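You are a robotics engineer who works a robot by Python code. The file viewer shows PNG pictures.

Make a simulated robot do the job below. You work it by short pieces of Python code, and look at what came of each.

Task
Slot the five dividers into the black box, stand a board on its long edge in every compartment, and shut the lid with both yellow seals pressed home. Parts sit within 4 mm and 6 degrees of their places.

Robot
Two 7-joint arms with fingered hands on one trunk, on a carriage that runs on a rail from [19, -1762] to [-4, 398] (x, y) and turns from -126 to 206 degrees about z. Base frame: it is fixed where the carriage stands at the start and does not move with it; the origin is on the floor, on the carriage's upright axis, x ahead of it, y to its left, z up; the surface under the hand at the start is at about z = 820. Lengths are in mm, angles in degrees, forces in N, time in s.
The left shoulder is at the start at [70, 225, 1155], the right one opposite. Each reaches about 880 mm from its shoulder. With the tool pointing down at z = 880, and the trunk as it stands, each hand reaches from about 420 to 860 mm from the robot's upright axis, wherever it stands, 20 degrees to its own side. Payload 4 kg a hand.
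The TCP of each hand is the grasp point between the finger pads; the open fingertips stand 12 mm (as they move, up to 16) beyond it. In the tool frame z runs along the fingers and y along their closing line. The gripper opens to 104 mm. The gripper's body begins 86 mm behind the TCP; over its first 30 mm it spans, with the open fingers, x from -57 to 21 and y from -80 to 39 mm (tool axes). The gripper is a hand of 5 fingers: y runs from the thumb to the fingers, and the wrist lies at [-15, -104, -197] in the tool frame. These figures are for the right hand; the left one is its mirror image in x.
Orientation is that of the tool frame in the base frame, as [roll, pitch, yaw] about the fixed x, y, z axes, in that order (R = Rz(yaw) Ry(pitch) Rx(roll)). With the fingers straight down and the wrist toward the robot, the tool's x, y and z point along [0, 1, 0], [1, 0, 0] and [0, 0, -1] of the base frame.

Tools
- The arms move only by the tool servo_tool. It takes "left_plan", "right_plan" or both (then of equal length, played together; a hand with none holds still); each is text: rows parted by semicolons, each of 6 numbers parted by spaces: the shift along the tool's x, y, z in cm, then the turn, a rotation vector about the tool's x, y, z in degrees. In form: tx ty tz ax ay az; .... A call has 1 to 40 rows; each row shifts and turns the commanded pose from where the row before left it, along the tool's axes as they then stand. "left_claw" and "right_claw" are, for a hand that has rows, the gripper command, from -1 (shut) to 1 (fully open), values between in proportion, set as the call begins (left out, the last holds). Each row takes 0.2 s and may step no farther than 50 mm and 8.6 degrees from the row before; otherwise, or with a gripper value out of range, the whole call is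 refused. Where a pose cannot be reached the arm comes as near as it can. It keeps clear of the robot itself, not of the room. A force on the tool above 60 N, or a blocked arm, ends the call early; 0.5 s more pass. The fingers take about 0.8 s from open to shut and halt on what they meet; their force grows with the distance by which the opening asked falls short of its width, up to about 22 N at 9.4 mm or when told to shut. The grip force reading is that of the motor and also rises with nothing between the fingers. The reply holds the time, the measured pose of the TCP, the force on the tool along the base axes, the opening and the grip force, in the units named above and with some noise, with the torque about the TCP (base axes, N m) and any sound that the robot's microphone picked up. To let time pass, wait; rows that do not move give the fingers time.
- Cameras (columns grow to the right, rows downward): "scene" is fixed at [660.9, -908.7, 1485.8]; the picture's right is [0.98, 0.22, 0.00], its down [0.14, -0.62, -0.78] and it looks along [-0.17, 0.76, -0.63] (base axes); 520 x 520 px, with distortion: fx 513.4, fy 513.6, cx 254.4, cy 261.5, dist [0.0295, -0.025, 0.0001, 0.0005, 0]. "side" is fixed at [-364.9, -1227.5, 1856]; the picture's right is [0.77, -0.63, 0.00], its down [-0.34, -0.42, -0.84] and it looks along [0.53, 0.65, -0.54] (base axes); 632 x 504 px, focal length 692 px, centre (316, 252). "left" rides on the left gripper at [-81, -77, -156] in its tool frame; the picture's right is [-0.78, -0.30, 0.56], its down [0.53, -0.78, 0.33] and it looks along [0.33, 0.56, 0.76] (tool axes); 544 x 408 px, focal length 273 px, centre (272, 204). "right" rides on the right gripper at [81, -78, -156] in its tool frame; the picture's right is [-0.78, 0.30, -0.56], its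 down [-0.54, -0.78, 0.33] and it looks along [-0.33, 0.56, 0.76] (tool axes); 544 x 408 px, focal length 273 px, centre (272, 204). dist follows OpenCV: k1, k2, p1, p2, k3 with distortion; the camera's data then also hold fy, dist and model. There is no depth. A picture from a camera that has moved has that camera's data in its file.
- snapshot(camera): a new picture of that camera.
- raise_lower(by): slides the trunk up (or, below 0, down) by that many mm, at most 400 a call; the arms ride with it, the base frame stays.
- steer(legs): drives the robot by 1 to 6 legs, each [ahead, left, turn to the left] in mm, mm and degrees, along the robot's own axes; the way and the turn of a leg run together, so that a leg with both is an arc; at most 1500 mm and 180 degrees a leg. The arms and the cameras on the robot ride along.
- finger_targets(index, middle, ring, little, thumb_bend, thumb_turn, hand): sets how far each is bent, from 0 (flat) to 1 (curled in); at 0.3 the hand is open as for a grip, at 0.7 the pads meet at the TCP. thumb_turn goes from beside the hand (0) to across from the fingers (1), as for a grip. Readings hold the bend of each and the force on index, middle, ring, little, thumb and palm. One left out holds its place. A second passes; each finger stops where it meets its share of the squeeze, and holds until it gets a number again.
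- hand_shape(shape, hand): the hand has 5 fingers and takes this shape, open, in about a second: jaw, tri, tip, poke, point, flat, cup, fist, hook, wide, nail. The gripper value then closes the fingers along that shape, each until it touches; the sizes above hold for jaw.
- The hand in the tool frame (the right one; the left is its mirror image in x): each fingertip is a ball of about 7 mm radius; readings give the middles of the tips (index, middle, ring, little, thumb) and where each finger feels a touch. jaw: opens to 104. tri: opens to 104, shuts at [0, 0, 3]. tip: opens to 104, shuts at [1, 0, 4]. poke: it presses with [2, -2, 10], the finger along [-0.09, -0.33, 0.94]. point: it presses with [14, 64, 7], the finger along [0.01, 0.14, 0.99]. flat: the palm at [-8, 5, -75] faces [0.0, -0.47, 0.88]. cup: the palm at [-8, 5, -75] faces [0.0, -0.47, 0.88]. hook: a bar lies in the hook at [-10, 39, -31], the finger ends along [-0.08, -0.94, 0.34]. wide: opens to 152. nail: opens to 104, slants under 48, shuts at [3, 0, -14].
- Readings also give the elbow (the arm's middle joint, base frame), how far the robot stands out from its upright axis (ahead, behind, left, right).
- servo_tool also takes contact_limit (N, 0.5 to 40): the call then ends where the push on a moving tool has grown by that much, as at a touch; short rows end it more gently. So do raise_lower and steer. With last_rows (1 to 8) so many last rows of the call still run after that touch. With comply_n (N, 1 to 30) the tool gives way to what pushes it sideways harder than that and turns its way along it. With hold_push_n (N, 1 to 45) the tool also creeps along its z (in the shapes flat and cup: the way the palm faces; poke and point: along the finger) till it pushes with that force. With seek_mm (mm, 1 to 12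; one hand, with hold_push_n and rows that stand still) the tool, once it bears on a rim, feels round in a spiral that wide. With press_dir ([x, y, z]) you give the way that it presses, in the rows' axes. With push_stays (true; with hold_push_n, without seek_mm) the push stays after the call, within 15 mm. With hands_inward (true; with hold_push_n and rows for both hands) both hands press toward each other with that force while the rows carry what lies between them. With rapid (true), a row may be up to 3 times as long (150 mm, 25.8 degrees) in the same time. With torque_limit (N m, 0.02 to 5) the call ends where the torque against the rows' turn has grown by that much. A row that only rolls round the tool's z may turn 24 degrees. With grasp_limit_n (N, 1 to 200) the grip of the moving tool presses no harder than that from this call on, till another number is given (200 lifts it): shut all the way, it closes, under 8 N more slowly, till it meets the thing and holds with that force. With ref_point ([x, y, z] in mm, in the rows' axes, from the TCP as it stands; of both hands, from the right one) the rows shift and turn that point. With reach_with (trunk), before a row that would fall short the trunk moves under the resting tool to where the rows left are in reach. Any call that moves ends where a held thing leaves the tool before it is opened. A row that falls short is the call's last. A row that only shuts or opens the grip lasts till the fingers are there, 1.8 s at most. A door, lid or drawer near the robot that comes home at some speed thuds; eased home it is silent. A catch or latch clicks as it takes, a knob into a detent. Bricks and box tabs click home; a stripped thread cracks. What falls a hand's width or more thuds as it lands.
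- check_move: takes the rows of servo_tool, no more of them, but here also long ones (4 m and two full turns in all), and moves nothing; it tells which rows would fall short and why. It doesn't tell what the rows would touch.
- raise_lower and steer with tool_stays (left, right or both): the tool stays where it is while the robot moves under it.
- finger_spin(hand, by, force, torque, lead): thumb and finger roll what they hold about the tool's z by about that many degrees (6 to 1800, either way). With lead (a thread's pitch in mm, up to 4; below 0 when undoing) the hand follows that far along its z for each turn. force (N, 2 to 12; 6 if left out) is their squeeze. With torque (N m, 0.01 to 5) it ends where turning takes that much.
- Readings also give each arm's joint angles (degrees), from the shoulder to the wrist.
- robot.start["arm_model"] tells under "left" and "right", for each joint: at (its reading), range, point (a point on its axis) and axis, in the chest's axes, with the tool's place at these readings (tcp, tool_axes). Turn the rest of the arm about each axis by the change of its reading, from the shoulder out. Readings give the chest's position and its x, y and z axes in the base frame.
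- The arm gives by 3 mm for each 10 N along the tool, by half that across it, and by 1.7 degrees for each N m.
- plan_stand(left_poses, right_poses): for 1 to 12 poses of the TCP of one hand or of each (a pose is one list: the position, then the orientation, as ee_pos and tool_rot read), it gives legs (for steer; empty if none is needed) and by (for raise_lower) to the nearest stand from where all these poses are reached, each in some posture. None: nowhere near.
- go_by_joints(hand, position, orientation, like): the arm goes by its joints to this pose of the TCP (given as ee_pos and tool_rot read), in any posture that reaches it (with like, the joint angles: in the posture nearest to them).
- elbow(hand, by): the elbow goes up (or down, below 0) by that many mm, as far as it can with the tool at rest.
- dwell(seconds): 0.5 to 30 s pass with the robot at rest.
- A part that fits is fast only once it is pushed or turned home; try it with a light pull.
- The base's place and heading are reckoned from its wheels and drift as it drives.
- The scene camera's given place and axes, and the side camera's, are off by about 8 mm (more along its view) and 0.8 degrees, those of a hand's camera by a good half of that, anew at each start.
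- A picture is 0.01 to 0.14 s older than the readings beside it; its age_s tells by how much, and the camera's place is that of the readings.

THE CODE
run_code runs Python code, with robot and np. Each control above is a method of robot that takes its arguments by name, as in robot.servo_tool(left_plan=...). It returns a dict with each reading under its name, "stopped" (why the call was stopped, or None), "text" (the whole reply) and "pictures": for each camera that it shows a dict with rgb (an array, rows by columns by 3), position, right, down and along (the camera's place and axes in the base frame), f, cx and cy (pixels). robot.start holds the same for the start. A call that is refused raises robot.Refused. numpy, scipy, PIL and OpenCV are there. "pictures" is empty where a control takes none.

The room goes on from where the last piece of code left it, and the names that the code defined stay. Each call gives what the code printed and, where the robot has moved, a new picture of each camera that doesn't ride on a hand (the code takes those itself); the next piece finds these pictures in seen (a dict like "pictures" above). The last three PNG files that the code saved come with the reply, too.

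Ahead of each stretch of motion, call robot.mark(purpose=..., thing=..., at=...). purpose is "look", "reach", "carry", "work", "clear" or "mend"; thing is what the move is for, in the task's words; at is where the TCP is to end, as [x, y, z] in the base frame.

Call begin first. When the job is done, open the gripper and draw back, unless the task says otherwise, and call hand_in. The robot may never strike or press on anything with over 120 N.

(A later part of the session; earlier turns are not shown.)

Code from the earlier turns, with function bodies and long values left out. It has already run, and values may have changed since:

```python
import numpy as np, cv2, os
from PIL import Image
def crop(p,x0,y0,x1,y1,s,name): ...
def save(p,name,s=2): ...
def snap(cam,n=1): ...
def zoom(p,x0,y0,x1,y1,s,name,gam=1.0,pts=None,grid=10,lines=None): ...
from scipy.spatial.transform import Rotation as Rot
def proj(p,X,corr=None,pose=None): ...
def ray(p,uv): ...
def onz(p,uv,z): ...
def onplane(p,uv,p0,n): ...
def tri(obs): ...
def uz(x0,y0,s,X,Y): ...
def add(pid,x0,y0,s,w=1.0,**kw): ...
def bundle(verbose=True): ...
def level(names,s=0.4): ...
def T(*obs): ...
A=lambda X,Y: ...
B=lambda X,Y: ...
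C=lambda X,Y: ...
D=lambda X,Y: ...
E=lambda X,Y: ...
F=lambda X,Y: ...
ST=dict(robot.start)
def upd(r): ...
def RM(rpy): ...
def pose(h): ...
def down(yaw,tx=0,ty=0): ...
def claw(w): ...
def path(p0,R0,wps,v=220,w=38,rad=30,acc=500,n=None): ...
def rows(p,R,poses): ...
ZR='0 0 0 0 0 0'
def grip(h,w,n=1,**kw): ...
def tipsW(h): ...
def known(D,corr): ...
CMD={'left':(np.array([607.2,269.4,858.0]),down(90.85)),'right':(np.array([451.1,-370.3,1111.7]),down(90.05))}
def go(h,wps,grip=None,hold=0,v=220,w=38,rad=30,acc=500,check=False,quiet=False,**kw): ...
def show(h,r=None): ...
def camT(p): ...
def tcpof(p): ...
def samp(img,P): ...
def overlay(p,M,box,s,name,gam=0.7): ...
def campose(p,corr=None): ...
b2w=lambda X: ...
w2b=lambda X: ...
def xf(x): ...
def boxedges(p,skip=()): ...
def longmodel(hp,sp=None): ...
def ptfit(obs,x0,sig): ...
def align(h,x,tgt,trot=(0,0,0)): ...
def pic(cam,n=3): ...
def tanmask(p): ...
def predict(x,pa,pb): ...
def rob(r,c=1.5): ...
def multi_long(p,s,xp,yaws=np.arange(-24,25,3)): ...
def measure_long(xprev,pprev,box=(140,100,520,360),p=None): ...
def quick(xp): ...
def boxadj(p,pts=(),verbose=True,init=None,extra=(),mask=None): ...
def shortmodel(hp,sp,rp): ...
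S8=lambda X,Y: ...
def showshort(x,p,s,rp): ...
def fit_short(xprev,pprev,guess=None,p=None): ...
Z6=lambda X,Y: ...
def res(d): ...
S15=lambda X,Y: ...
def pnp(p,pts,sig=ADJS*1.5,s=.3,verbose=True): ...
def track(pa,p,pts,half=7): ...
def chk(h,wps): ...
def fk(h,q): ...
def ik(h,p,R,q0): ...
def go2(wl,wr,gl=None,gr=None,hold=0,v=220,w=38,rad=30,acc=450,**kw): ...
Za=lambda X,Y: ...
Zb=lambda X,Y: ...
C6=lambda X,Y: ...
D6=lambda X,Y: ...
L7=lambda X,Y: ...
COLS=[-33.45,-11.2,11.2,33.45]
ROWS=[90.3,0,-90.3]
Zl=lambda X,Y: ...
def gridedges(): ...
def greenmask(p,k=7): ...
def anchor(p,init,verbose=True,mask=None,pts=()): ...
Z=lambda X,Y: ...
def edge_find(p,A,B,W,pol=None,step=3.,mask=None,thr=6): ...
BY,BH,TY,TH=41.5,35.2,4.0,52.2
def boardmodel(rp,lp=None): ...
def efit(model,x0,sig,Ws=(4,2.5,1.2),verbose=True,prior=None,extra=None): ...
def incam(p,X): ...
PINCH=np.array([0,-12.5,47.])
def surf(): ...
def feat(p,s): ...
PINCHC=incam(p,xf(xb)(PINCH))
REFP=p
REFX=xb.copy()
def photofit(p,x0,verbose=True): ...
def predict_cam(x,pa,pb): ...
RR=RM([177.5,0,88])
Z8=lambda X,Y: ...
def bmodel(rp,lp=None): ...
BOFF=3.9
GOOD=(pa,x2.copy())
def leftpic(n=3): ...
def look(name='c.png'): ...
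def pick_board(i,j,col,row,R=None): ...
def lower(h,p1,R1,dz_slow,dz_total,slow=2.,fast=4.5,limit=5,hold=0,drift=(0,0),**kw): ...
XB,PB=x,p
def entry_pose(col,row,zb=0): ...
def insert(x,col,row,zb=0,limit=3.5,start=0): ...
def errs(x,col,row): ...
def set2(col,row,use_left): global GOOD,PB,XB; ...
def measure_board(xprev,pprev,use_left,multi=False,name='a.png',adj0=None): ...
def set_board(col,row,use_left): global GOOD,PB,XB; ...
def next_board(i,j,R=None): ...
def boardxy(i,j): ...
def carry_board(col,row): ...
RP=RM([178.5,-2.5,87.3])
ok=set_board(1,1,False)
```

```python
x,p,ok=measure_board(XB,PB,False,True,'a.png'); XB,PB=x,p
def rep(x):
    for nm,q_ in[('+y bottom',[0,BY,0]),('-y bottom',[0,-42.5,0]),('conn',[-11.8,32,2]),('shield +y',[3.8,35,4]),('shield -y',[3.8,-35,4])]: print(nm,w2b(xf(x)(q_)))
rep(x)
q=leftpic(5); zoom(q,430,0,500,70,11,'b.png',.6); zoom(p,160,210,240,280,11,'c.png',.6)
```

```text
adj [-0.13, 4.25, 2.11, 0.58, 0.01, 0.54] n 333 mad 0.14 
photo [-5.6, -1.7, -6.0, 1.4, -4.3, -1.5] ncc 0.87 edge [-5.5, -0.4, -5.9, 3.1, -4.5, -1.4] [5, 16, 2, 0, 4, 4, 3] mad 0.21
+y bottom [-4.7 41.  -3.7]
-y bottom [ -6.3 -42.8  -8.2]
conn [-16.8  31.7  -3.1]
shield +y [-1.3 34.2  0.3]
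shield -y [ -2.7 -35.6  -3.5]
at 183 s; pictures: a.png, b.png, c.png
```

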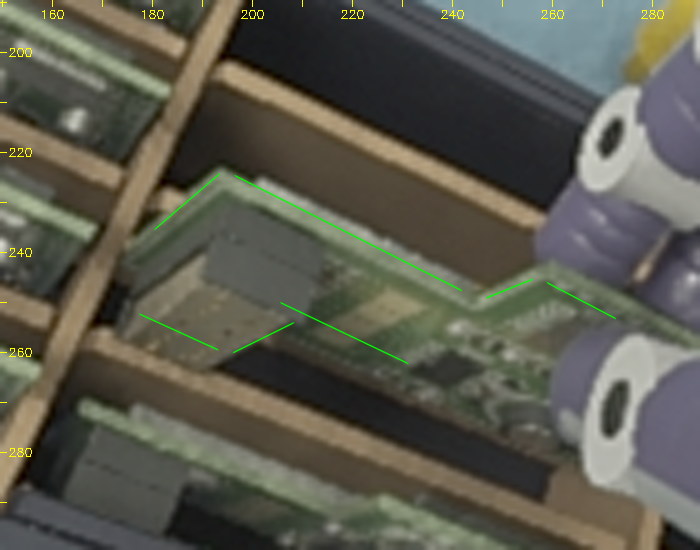

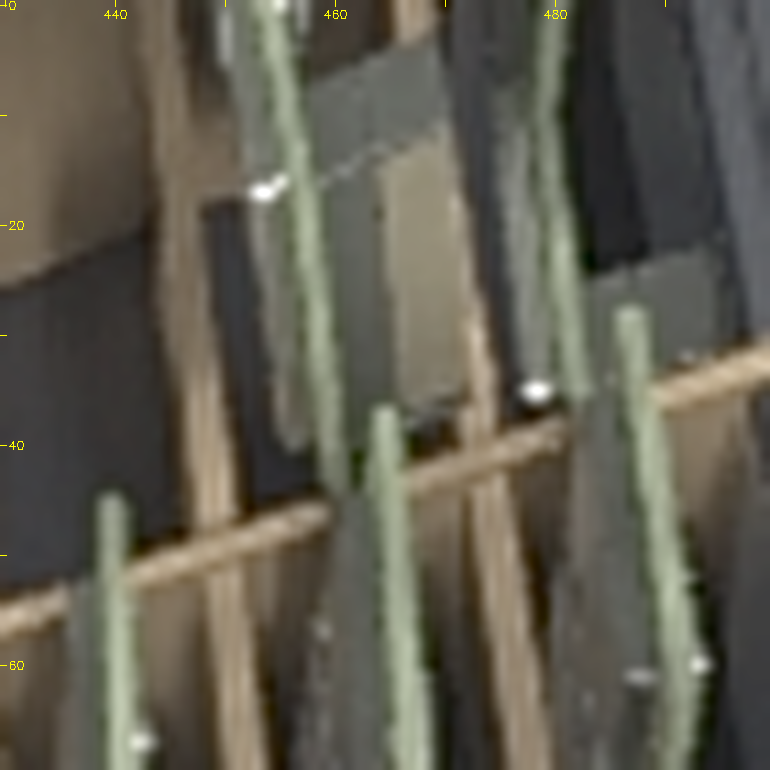

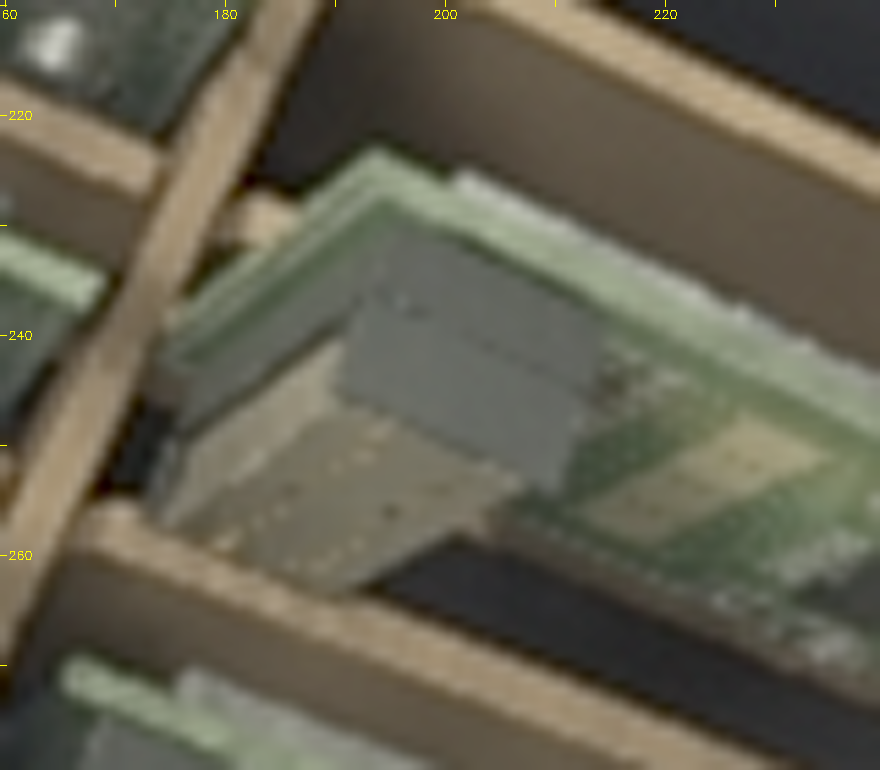

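```python
Zc=lambda X,Y:uz(160,210,11,X,Y); Zq=lambda X,Y:uz(430,0,11,X,Y)
x0=ptfit([(p,[0,BY,BH],Zc(380,162)),(p,[0,BY,0],Zc(160,348)),(p,[-11.4,38.5,33],Zc(335,390)),(p,[-11.4,24.3,33],Zc(548,497)),(p,[-11.4,38.5,2],Zc(148,512)),(p,[-11.4,24.3,2],Zc(328,598)),(q,[0,BY,BH],Zq(300,200)),(q,[0,BY,0],Zq(338,492)),(q,[-11.4,38.5,33],Zq(452,122)),(q,[-11.4,38.5,2],Zq(478,392))],XB,np.array([5,5,5,8,5,2.]))
ex=lambda x:(incam(p,xf(x)(PINCH))-PINCHC)/1.5
x=efit(bmodel(p),x0,[1.5]*6,Ws=(1.8,1.5),extra=ex); print(x0,x); rep(x0); rep(x); XB=(x+x0)/2
overlay(p,bmodel(p)(XB),(150,190,290,300),6,'a.png');
```

```text
edges [(7, 0.07, 0.12), (16, -0.02, 0.23), (2, 0.15, 0.15), (5, -0.18, 0.42), (5, -1.11, 1.27), (2, -0.01, 0.12), (5, 0.1, 0.1)]
sd [0.36, 0.29, 0.78, 0.57, 0.44, 0.47]
[-10.9   2.2  -5.1   6.2   1.5  -0.5] [-11.3   2.3  -4.3   6.5   3.4   0.4]
+y bottom [-10.5  43.4  -0.6]
-y bottom [-11.4 -40.1  -9.7]
conn [-22.3  33.9   0.6]
shield +y [-6.6 36.5  2.5]
shield -y [ -7.4 -33.1  -5. ]
+y bottom [-11.3  43.5   0.4]
-y bottom [-11.2 -39.9  -9.1]
conn [-22.9  33.8   2. ]
shield +y [-7.3 36.6  3.4]
shield -y [ -7.2 -32.9  -4.5]
at 183 s; pictures: a.png
```

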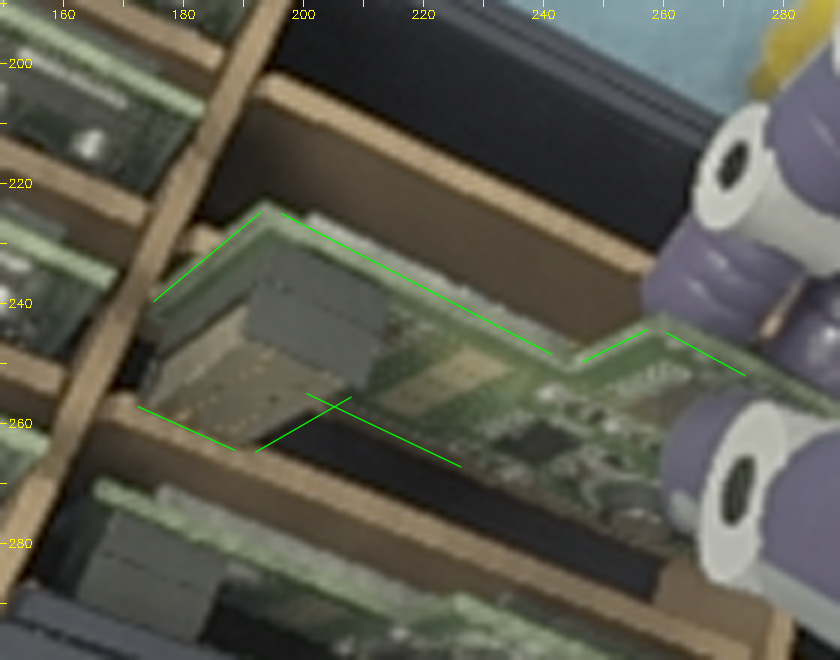

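```python
robot.mark(purpose='mend',thing='sixth board',at=list(b2w([-7,-12,46])))
c,R=CMD['right']
tp,tR=align('right',XB,[COLS[1]+BOFF-.2,0.6,0.8],(3,0,-1.8)); print(tp-c)
go('right',[(c+[0,0,3.5],None),(tp+[0,0,.8],tR)],v=18,w=7,acc=120,hold=1,rad=1.5)
x,p,ok=measure_board(XB,PB,False,True,'a.png'); XB,PB=x,p; rep(x); print(errs(x,1,1))
q=leftpic(4); overlay(q,bmodel(p,q)(x),(430,0,500,70),9,'b.png');
```

```text
[1.2 1.1 6.5]
right t 184.4 pos [536.9, -109.1, 910.6] rot [175.8, -0.4, 85.5] F [-0.8, -0.4, -1.1] T [0.02, -0.01, 0.0] w 4.2 ff [4.7, 3.6, 0.1, 0.0, 8.4, 0.1] stop None
adj [-0.37, 2.79, 2.13, 0.4, 0.24, 0.51] n 351 mad 0.14 
photo [-4.4, -0.5, 0.9, -0.1, -3.6, -0.9] ncc 0.91 edge [-5.9, 0.6, 1.2, 1.5, -1.0, 0.2] [7, 16, 2, 5, 4, 1, 5] mad 0.14
+y bottom [-6.1 42.1  2.3]
-y bottom [ -5.7 -41.9   0.1]
conn [-17.9  32.5   3.8]
shield +y [-2.3 35.5  6.1]
shield -y [ -2.  -34.5   4.3]
(array([1.3, 1.6, 1.7]), np.float64(0.05545133650457501))
at 184 s; pictures: scene, side, a.png, b.png
```

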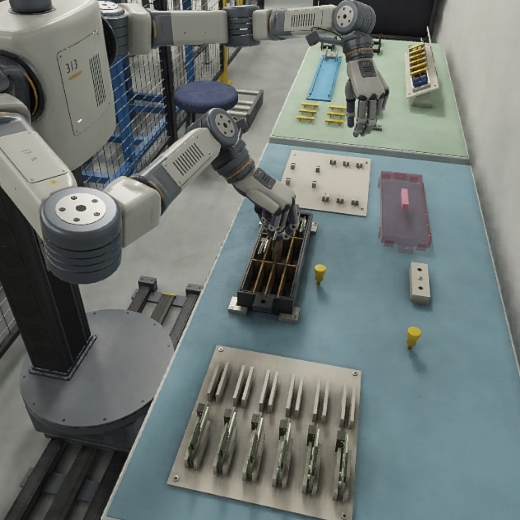

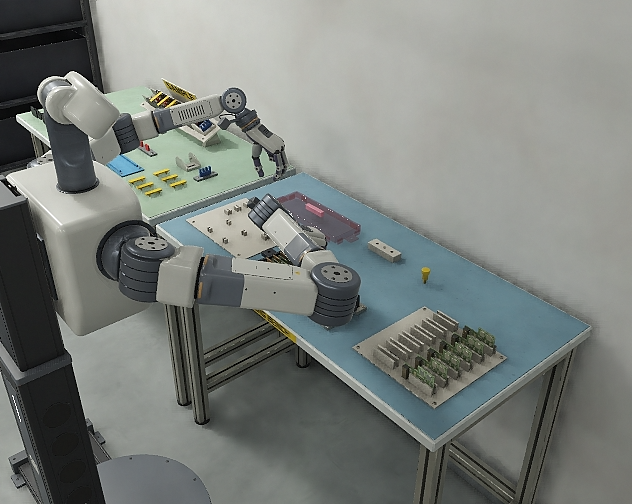

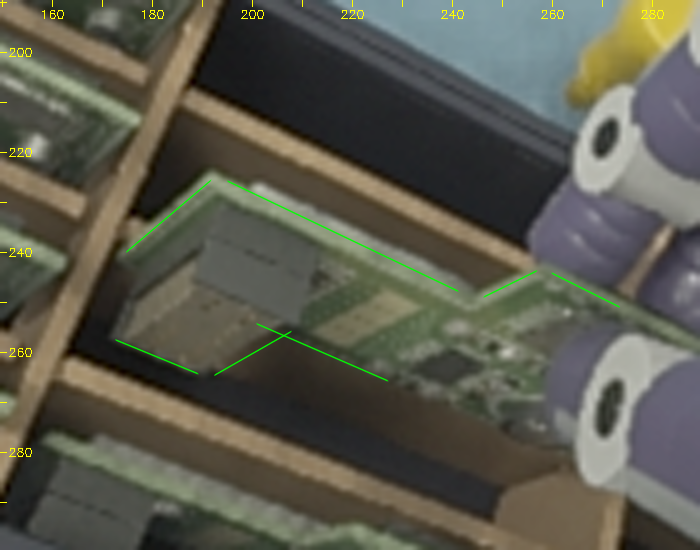

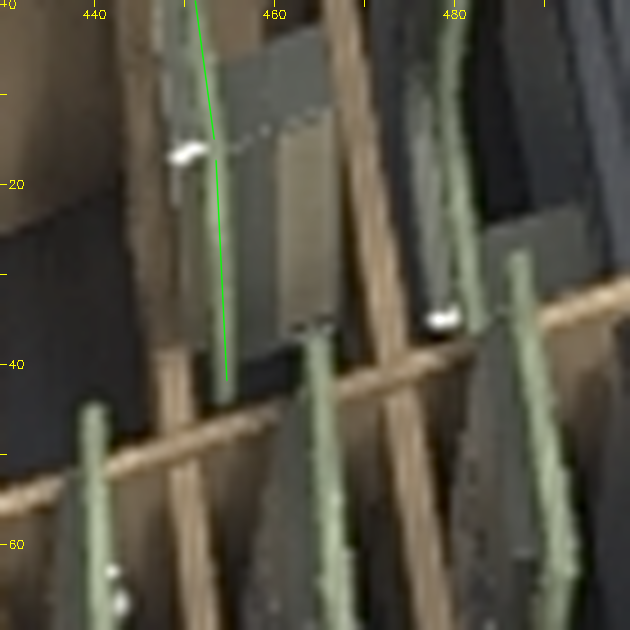

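```python
def entry_pose(col,row,zb=0): return [COLS[col]+BOFF-.2,ROWS[row]+2.0,4.6+zb],(3,0,-2)
def insert(x,col,row,zb=0,limit=3.5,start=0):
    tg=COLS[col]+BOFF; y=ROWS[row]
    keys=[(2.4,-.2,2.0,3,-2),(.4,-.2,2.0,3,-2),(-1.4,-.2,.6,3,-2),(-3.2,-.1,-.3,3,-2),(-5.5,-.1,-.3,2.7,-1.9),(-9,-.3,0,2,-1.5),(-13.5,-.6,.3,1,-1),(-18,-.8,.5,.3,-.7),(-22.5,-1,.5,0,-.5),(-27,-1.1,.5,0,-.5),(-31.5,-1.2,.5,0,-.5),(-34.5,-1.2,.5,0,-.5),(-36.3,-1.2,.5,0,-.5)]
    ps=[align('right',x,[tg+dx,y+dy,z+zb],(pt,0,yw)) for z,dx,dy,pt,yw in keys[start:]]
    zmin=875.3-(ST['right_ee_pos'][2]-CMD['right'][0][2])
    ps=[(np.r_[a[:2],max(a[2],zmin)],b) for a,b in ps]
    while len(ps)>2 and ps[-2][0][2]-ps[-1][0][2]<.3: ps.pop()
    r=upd(robot.servo_tool(right_plan='; '.join(rows(*CMD['right'],ps)),contact_limit=limit))
    CMD['right']=ps[-1] if r['stopped'] is None else pose('right'); show('right',r)
    return r['stopped'] is None
robot.mark(purpose='carry',thing='sixth board',at=list(b2w([-7,-12,12])))
ok=insert(XB,1,1,.5,start=1); print(ok); look()
```

```text
right t 187.1 pos [531.7, -107.5, 876.0] rot [176.7, 1.0, 84.6] F [0.2, -0.1, 0.2] T [-0.02, -0.03, 0.01] w 4.3 ff [4.9, 3.4, 0.1, 0.1, 8.4, 0.0] stop None
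True
at 188 s; pictures: scene, side, c.png
```

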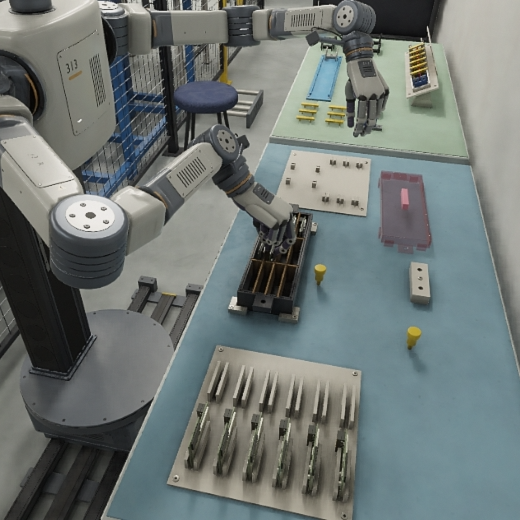

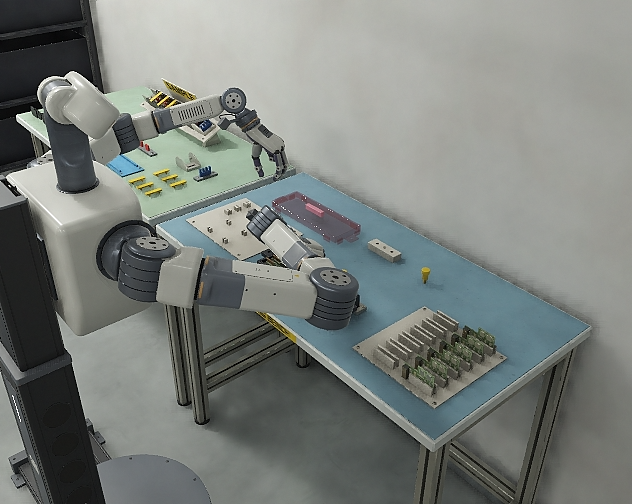

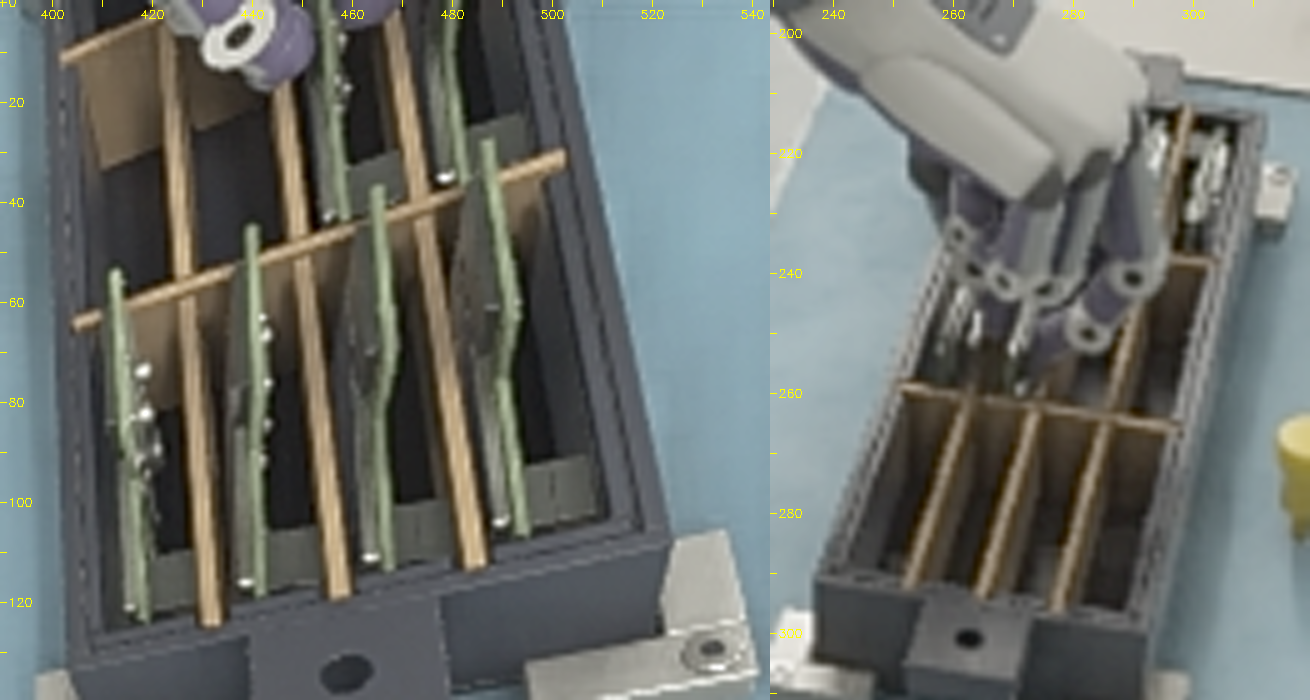

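```python
next_board(0,1)
pick_board(0,1,2,1)
ok=set_board(2,1,False); print(ok); look()
```

```text
open [0.1, 0.0, 0.0, 0.1, 0.1, 0.0] [-0.3, -0.2, -0.6] gap 21.3
right t 192.8 pos [514.1, -532.2, 898.0] rot [177.4, 0.4, 88.6] F [0.3, -0.3, 0.0] T [0.01, -0.04, 0.0] w 11.1 ff [0.1, 0.1, 0.0, 0.0, 0.0, 0.0] stop None
at [ 3.2 -1.8  1.5] [0.0, 0.0, 0.0, 0.1, 0.0, 0.0]
right t 195.2 pos [510.8, -533.7, 874.8] rot [177.4, 0.4, 88.6] F [0.7, 0.5, 0.2] T [0.02, 0.02, -0.03] w 2.6 ff [5.2, 3.3, 0.0, 0.1, 8.1, 0.0] stop None
gap 15.55
right t 198.6 pos [559.7, -108.2, 922.0] rot [178.6, -1.9, 88.2] F [0.6, 0.7, 0.6] T [0.03, 0.02, 0.01] w 1.3 ff [5.8, 3.0, 0.0, 0.0, 9.0, 0.0] stop None
adj [-0.87, 4.66, 2.7, 0.44, 0.36, 0.29] n 404 mad 0.24 
photo [13.1, 5.0, 11.5, 2.0, 2.3, -2.3] ncc 0.90 edge [12.8, 3.5, 11.8, -0.1, 2.7, -3.4] [7, 17, 3, 5, 9, 3, 5] mad 0.18
adj [-0.79, 4.18, 2.64, 0.41, 0.3, 0.35] n 412 mad 0.25 
photo [15.5, 1.9, 5.2, 4.5, -1.1, -1.8] ncc 0.90 edge [14.8, 0.9, 5.4, 3.1, -0.1, -2.5] [7, 17, 3, 5, 9, 1, 5] mad 0.11
err [ 1.1 -1.9  2.1] z 3.1
right t 203.1 pos [557.7, -111.4, 875.1] rot [176.2, -2.0, 91.3] F [0.3, -0.2, -0.6] T [0.0, 0.02, 0.02] w 0.9 ff [5.9, 3.2, 0.1, 0.0, 9.1, 0.1] stop None
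True
at 204 s; pictures: scene, side, a.png, b.png, c.png
```

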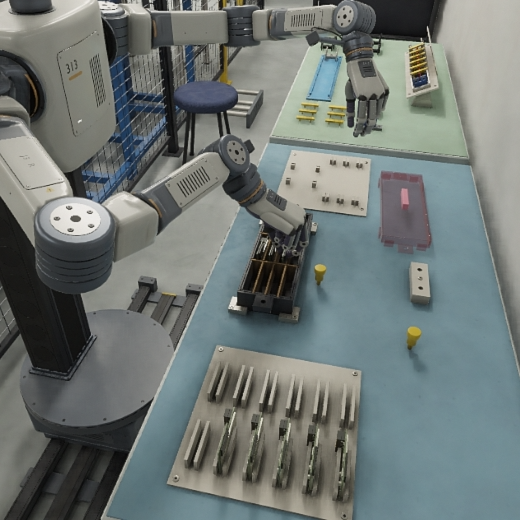

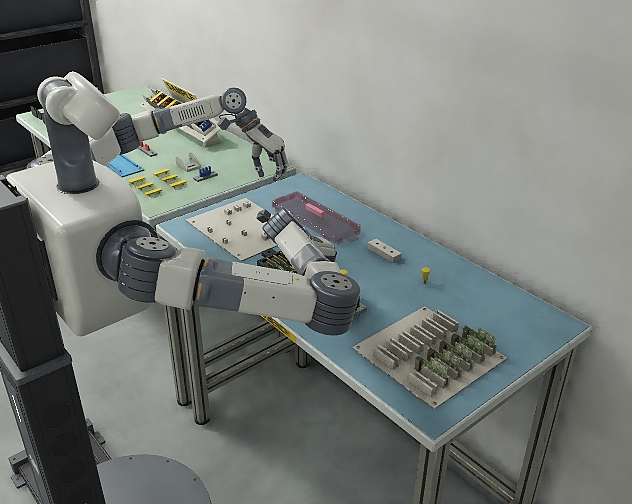

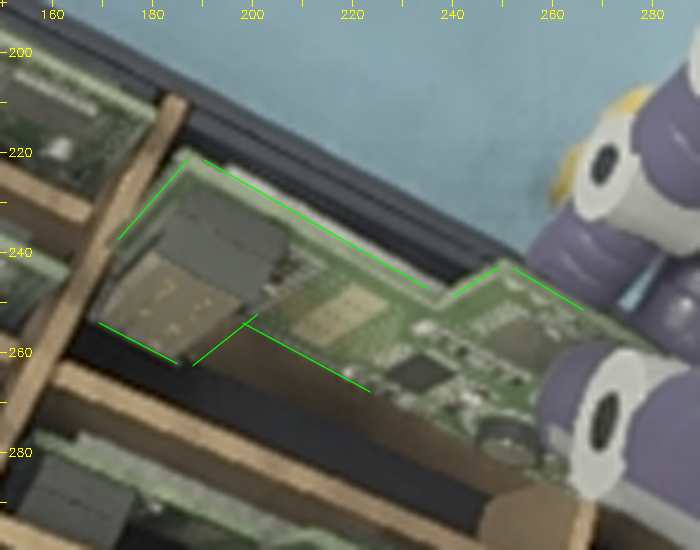

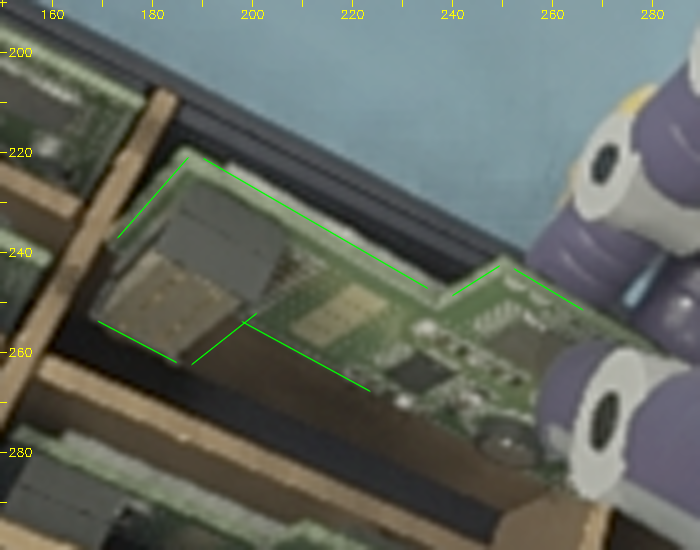

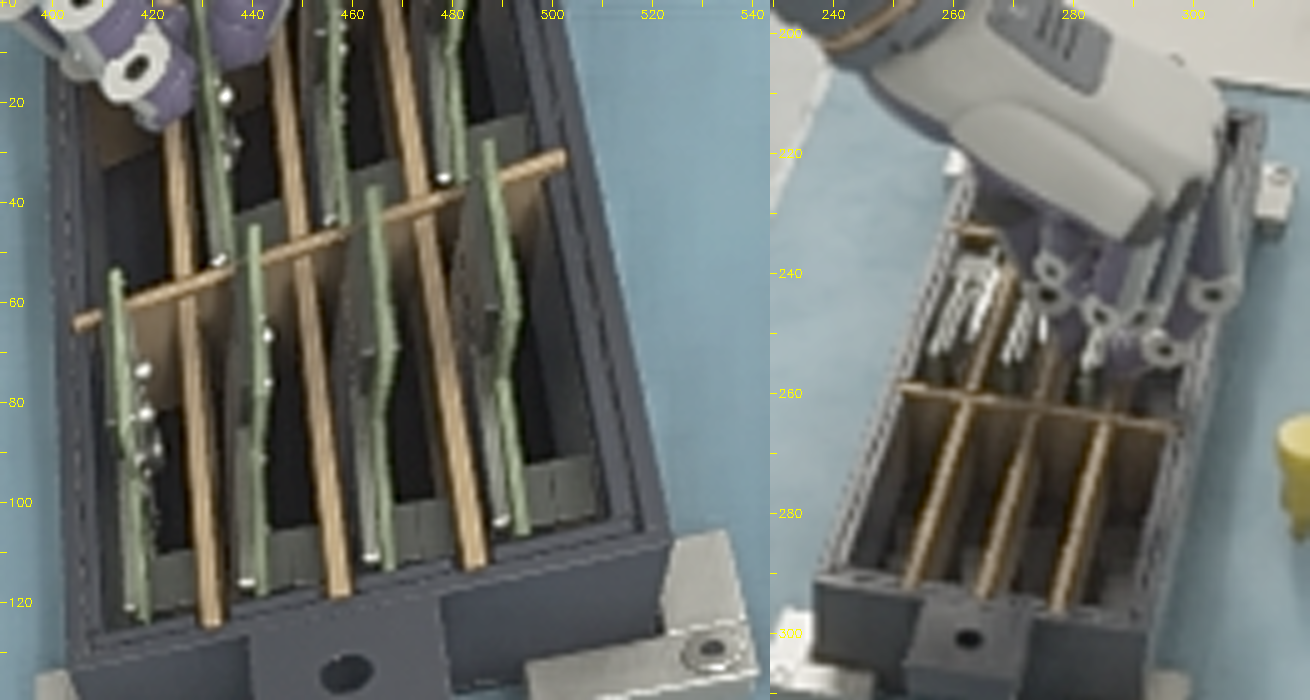

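```python
import inspect
print(CMD)
print(pose('right'))
```

```text
{'left': (array([ 650.,  210., 1000.]), Rotation.from_matrix(array([[ 0.9,  0.5,  0. ],
                            [ 0.5, -0.9, -0. ],
                            [ 0. ,  0. , -1. ]]))), 'right': (array([ 556.5, -110.8,  875.3]), Rotation.from_matrix(array([[-0. ,  1. ,  0.1],
                            [ 1. ,  0. ,  0. ],
                            [ 0. ,  0.1, -1. ]])))}
(array([ 557.7, -111.4,  875.1]), Rotation.from_matrix(array([[-0. ,  1. ,  0.1],
                            [ 1. ,  0. ,  0. ],
                            [ 0. ,  0.1, -1. ]])))
at 204 s; pictures: none, as the robot has not moved
```

```python
print(REFX,BOFF,PINCH,RP.as_euler('xyz',degrees=True))
print(CMD['right'][1].as_euler('xyz',degrees=True),ST['right_tool_rot'],ST['right_joint_angles'] if 'right_joint_angles' in ST else ST.keys())
s=pic('scene',4); save(s,'a.png')
q=pic('side',4); save(q,'b.png')
```

```text
[-28.8  91.7  12.3   1.4  -1.8  -2.4] 3.9 [  0.  -12.5  47. ] [178.5  -2.5  87.3]
[176.   -2.5  90.8] [176.2, -2.0, 91.3] dict_keys(['stopped', 'text', 'time', 'left_ee_pos', 'left_tool_rot', 'left_contact_force', 'left_ft_torque', 'left_grip_width', 'left_grasp_force', 'left_shape', 'left_bend', 'left_finger forces', 'left_fingertips', 'left_joint angles', 'left_elbow', 'right_ee_pos', 'right_tool_rot', 'right_contact_force', 'right_ft_torque', 'right_grip_width', 'right_grasp_force', 'right_shape', 'right_bend', 'right_finger forces', 'right_fingertips', 'right_joint angles', 'right_elbow', 'trunk travel left (down, up)', 'robot x, y, heading', 'stands out', 'chest position', 'chest axes', 'pictures', 'arm_model', "left joints allow a turn about the tool's z of", 'left_touch', 'left_mean force', 'right_mean force',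 'stopped in row 5 (left hand)', 'stopped in row 8 (left hand)', 'stopped in row 6 (left hand)', "right joints allow a turn about the tool's z of", 'right_touch', 'stopped in row 7 (right hand)', 'stopped in row 8 (right hand)'])
at 206 s; pictures: a.png, b.png
```

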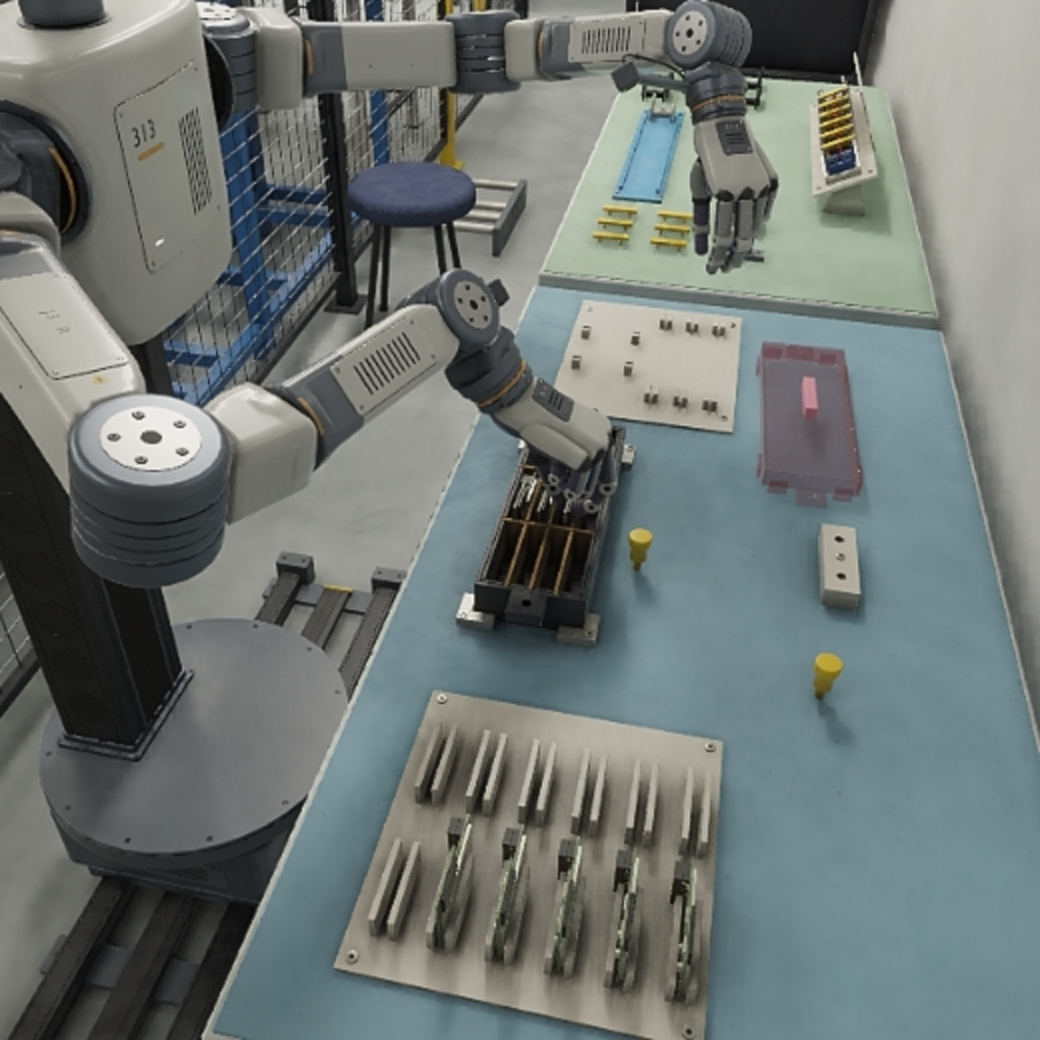

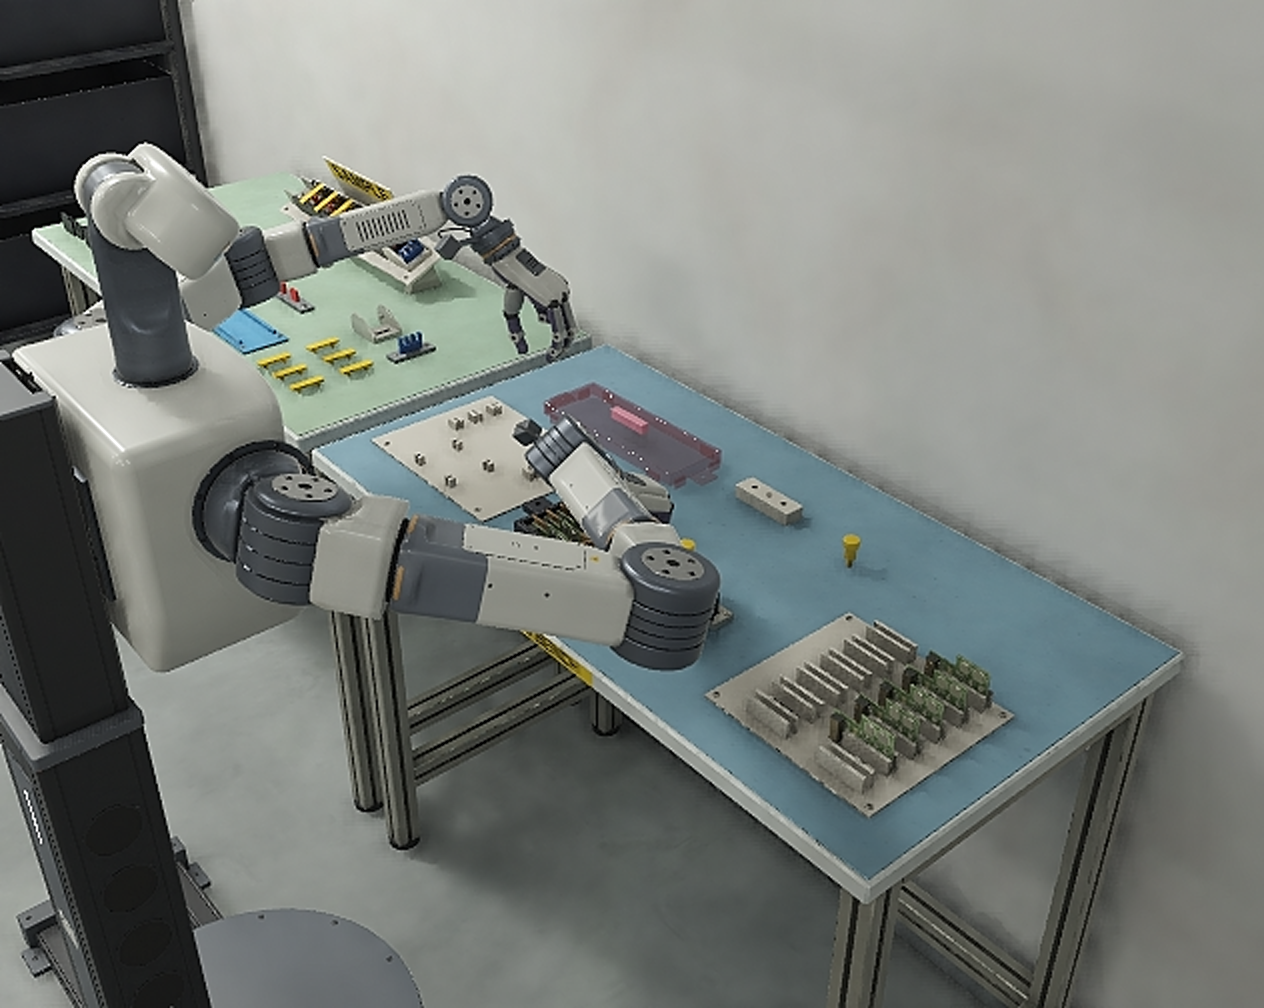

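```python
next_board(1,1)
print(np.array(ST['right_ee_pos'])-CMD['right'][0], CMD['right'][1].as_euler('xyz',degrees=True))
p=pic('right',3); save(p,'a.png'); look()
```

```text
open [0.0, 0.0, 0.0, 0.0, 0.1, 0.0] [0.7, 0.1, 0.4] gap 24.05
right t 210.6 pos [551.7, -532.9, 899.7] rot [177.8, 0.4, 88.3] F [0.2, 0.6, 0.7] T [0.03, -0.01, 0.03] w 9.2 ff [0.1, 0.0, 0.0, 0.0, 0.1, 0.0] stop None
[ 4.1 -1.4  4.7] [177.5   0.   88. ]
at 211 s; pictures: scene, side, a.png, c.png
```

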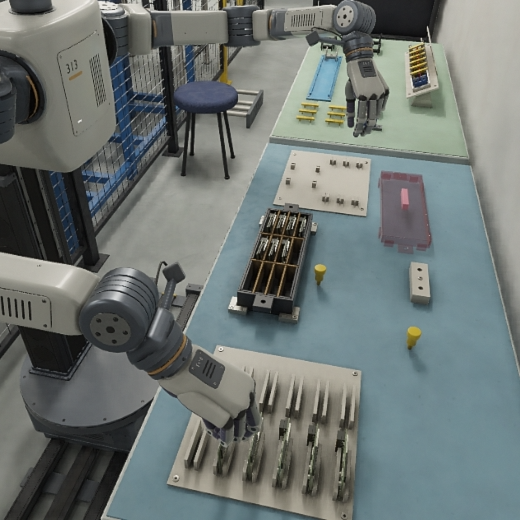

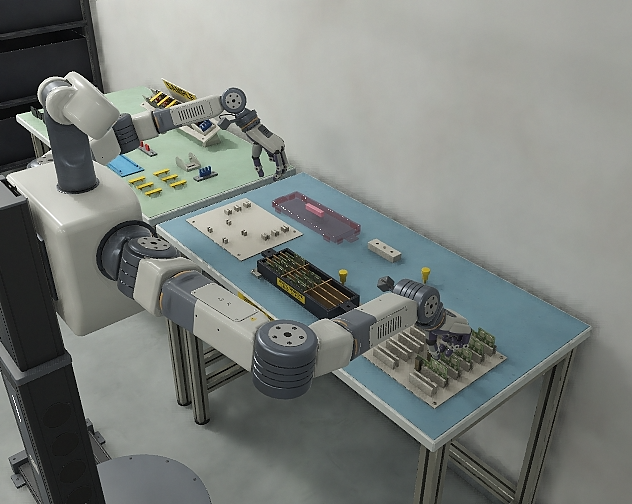

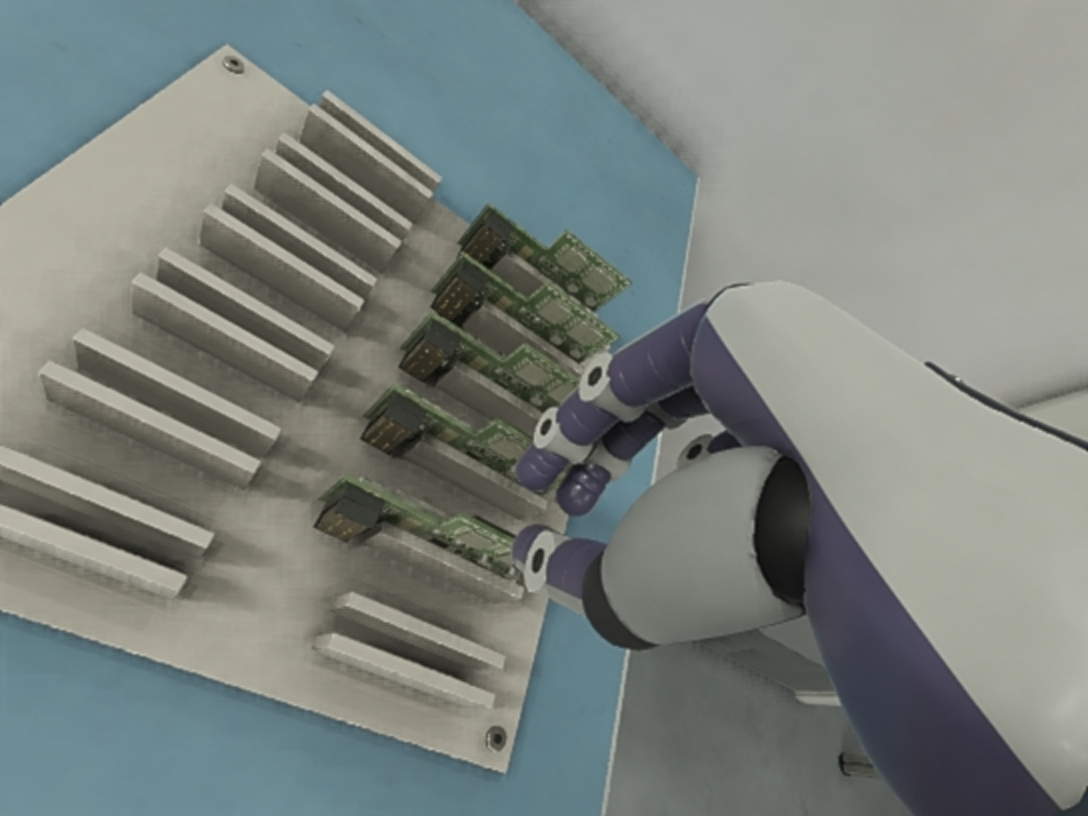

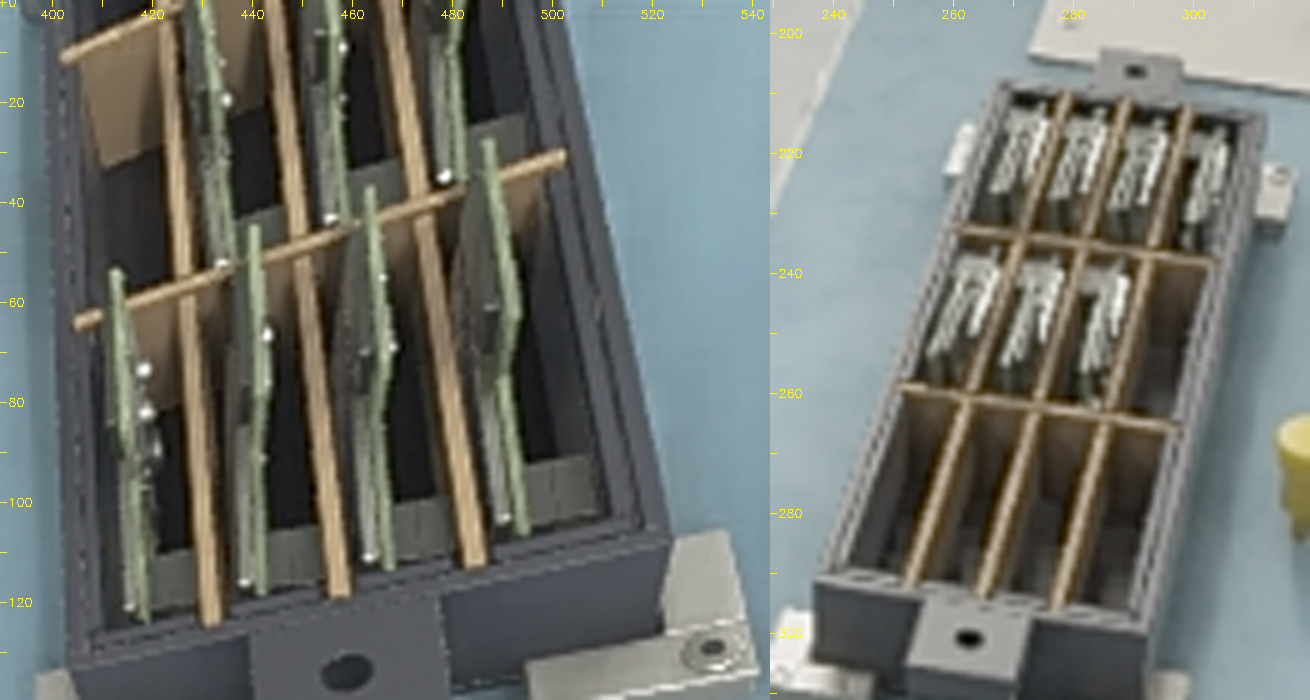

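```python
def pick_board(i,j,col,row,R=None):
    R=RR if R is None else R
    off=np.array(ST['right_ee_pos'])-CMD['right'][0]; off=off*[.9,.9,.8]
    tg=np.r_[boardxy(i,j)+[0,1.5],873.3]
    go('right',[(tg-off,R)],v=80,acc=250,grip=15,quiet=True); e=np.array(ST['right_ee_pos'])-tg; print('at',e,ST['right_finger forces'])
    upd(robot.servo_tool(right_plan=ZR,right_claw=-1,grasp_limit_n=10)); show('right')
    f=np.array(ST['right_fingertips']); gap=(f[0,1]+f[1,1])/2-f[4,1]; print('gap',gap)
    assert 14.5<gap<20.5 and min(ST['right_finger forces'][k] for k in(0,1,4))>.8
    carry_board(col,row)
pick_board(1,1,3,1); ok=set_board(3,1,False); look(); print(ok)
```

```text
at [ 2.2 -1.   1.1] [0.0, 0.0, 0.1, 0.0, 0.1, 0.1]
right t 213.5 pos [550.1, -530.7, 874.4] rot [177.7, 0.4, 88.3] F [0.3, 0.8, -0.8] T [0.0, -0.03, 0.0] w 0.5 ff [5.7, 4.5, 0.1, 0.0, 9.5, 0.1] stop None
gap 17.05
right t 216.9 pos [580.1, -111.6, 920.6] rot [178.6, -2.3, 88.0] F [0.3, 0.5, -0.5] T [0.0, 0.01, 0.02] w 0.4 ff [5.3, 4.5, 0.0, 0.0, 9.6, 0.0] stop None
adj [-1.11, 4.64, 1.8, 0.42, 0.24, 0.38] n 457 mad 0.26 
photo [36.4, -1.0, 9.8, 2.1, 0.1, 0.0] ncc 0.84 edge [35.6, -0.5, 10.2, 1.7, 0.1, 0.5] [6, 15, 2, 5, 8, 0, 5] mad 0.18
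adj [-0.66, 3.28, 1.83, 0.44, 0.31, 0.34] n 449 mad 0.27 
photo [38.5, 2.7, 6.5, 3.1, -0.6, -2.3] ncc 0.86 edge [37.5, 3.3, 7.1, 2.5, -0.6, -1.9] [6, 14, 3, 5, 8, 0, 5] mad 0.20
err [ 1.2 -1.1  4.4] z 5.3
right t 221.0 pos [580.5, -109.3, 873.1] rot [178.8, -0.6, 86.5] F [0.3, -0.5, -0.8] T [-0.01, 0.03, -0.02] w 0.4 ff [5.3, 4.4, 0.1, 0.0, 9.7, 0.1] stop None
True
at 221 s; pictures: scene, side, a.png, b.png, c.png
```

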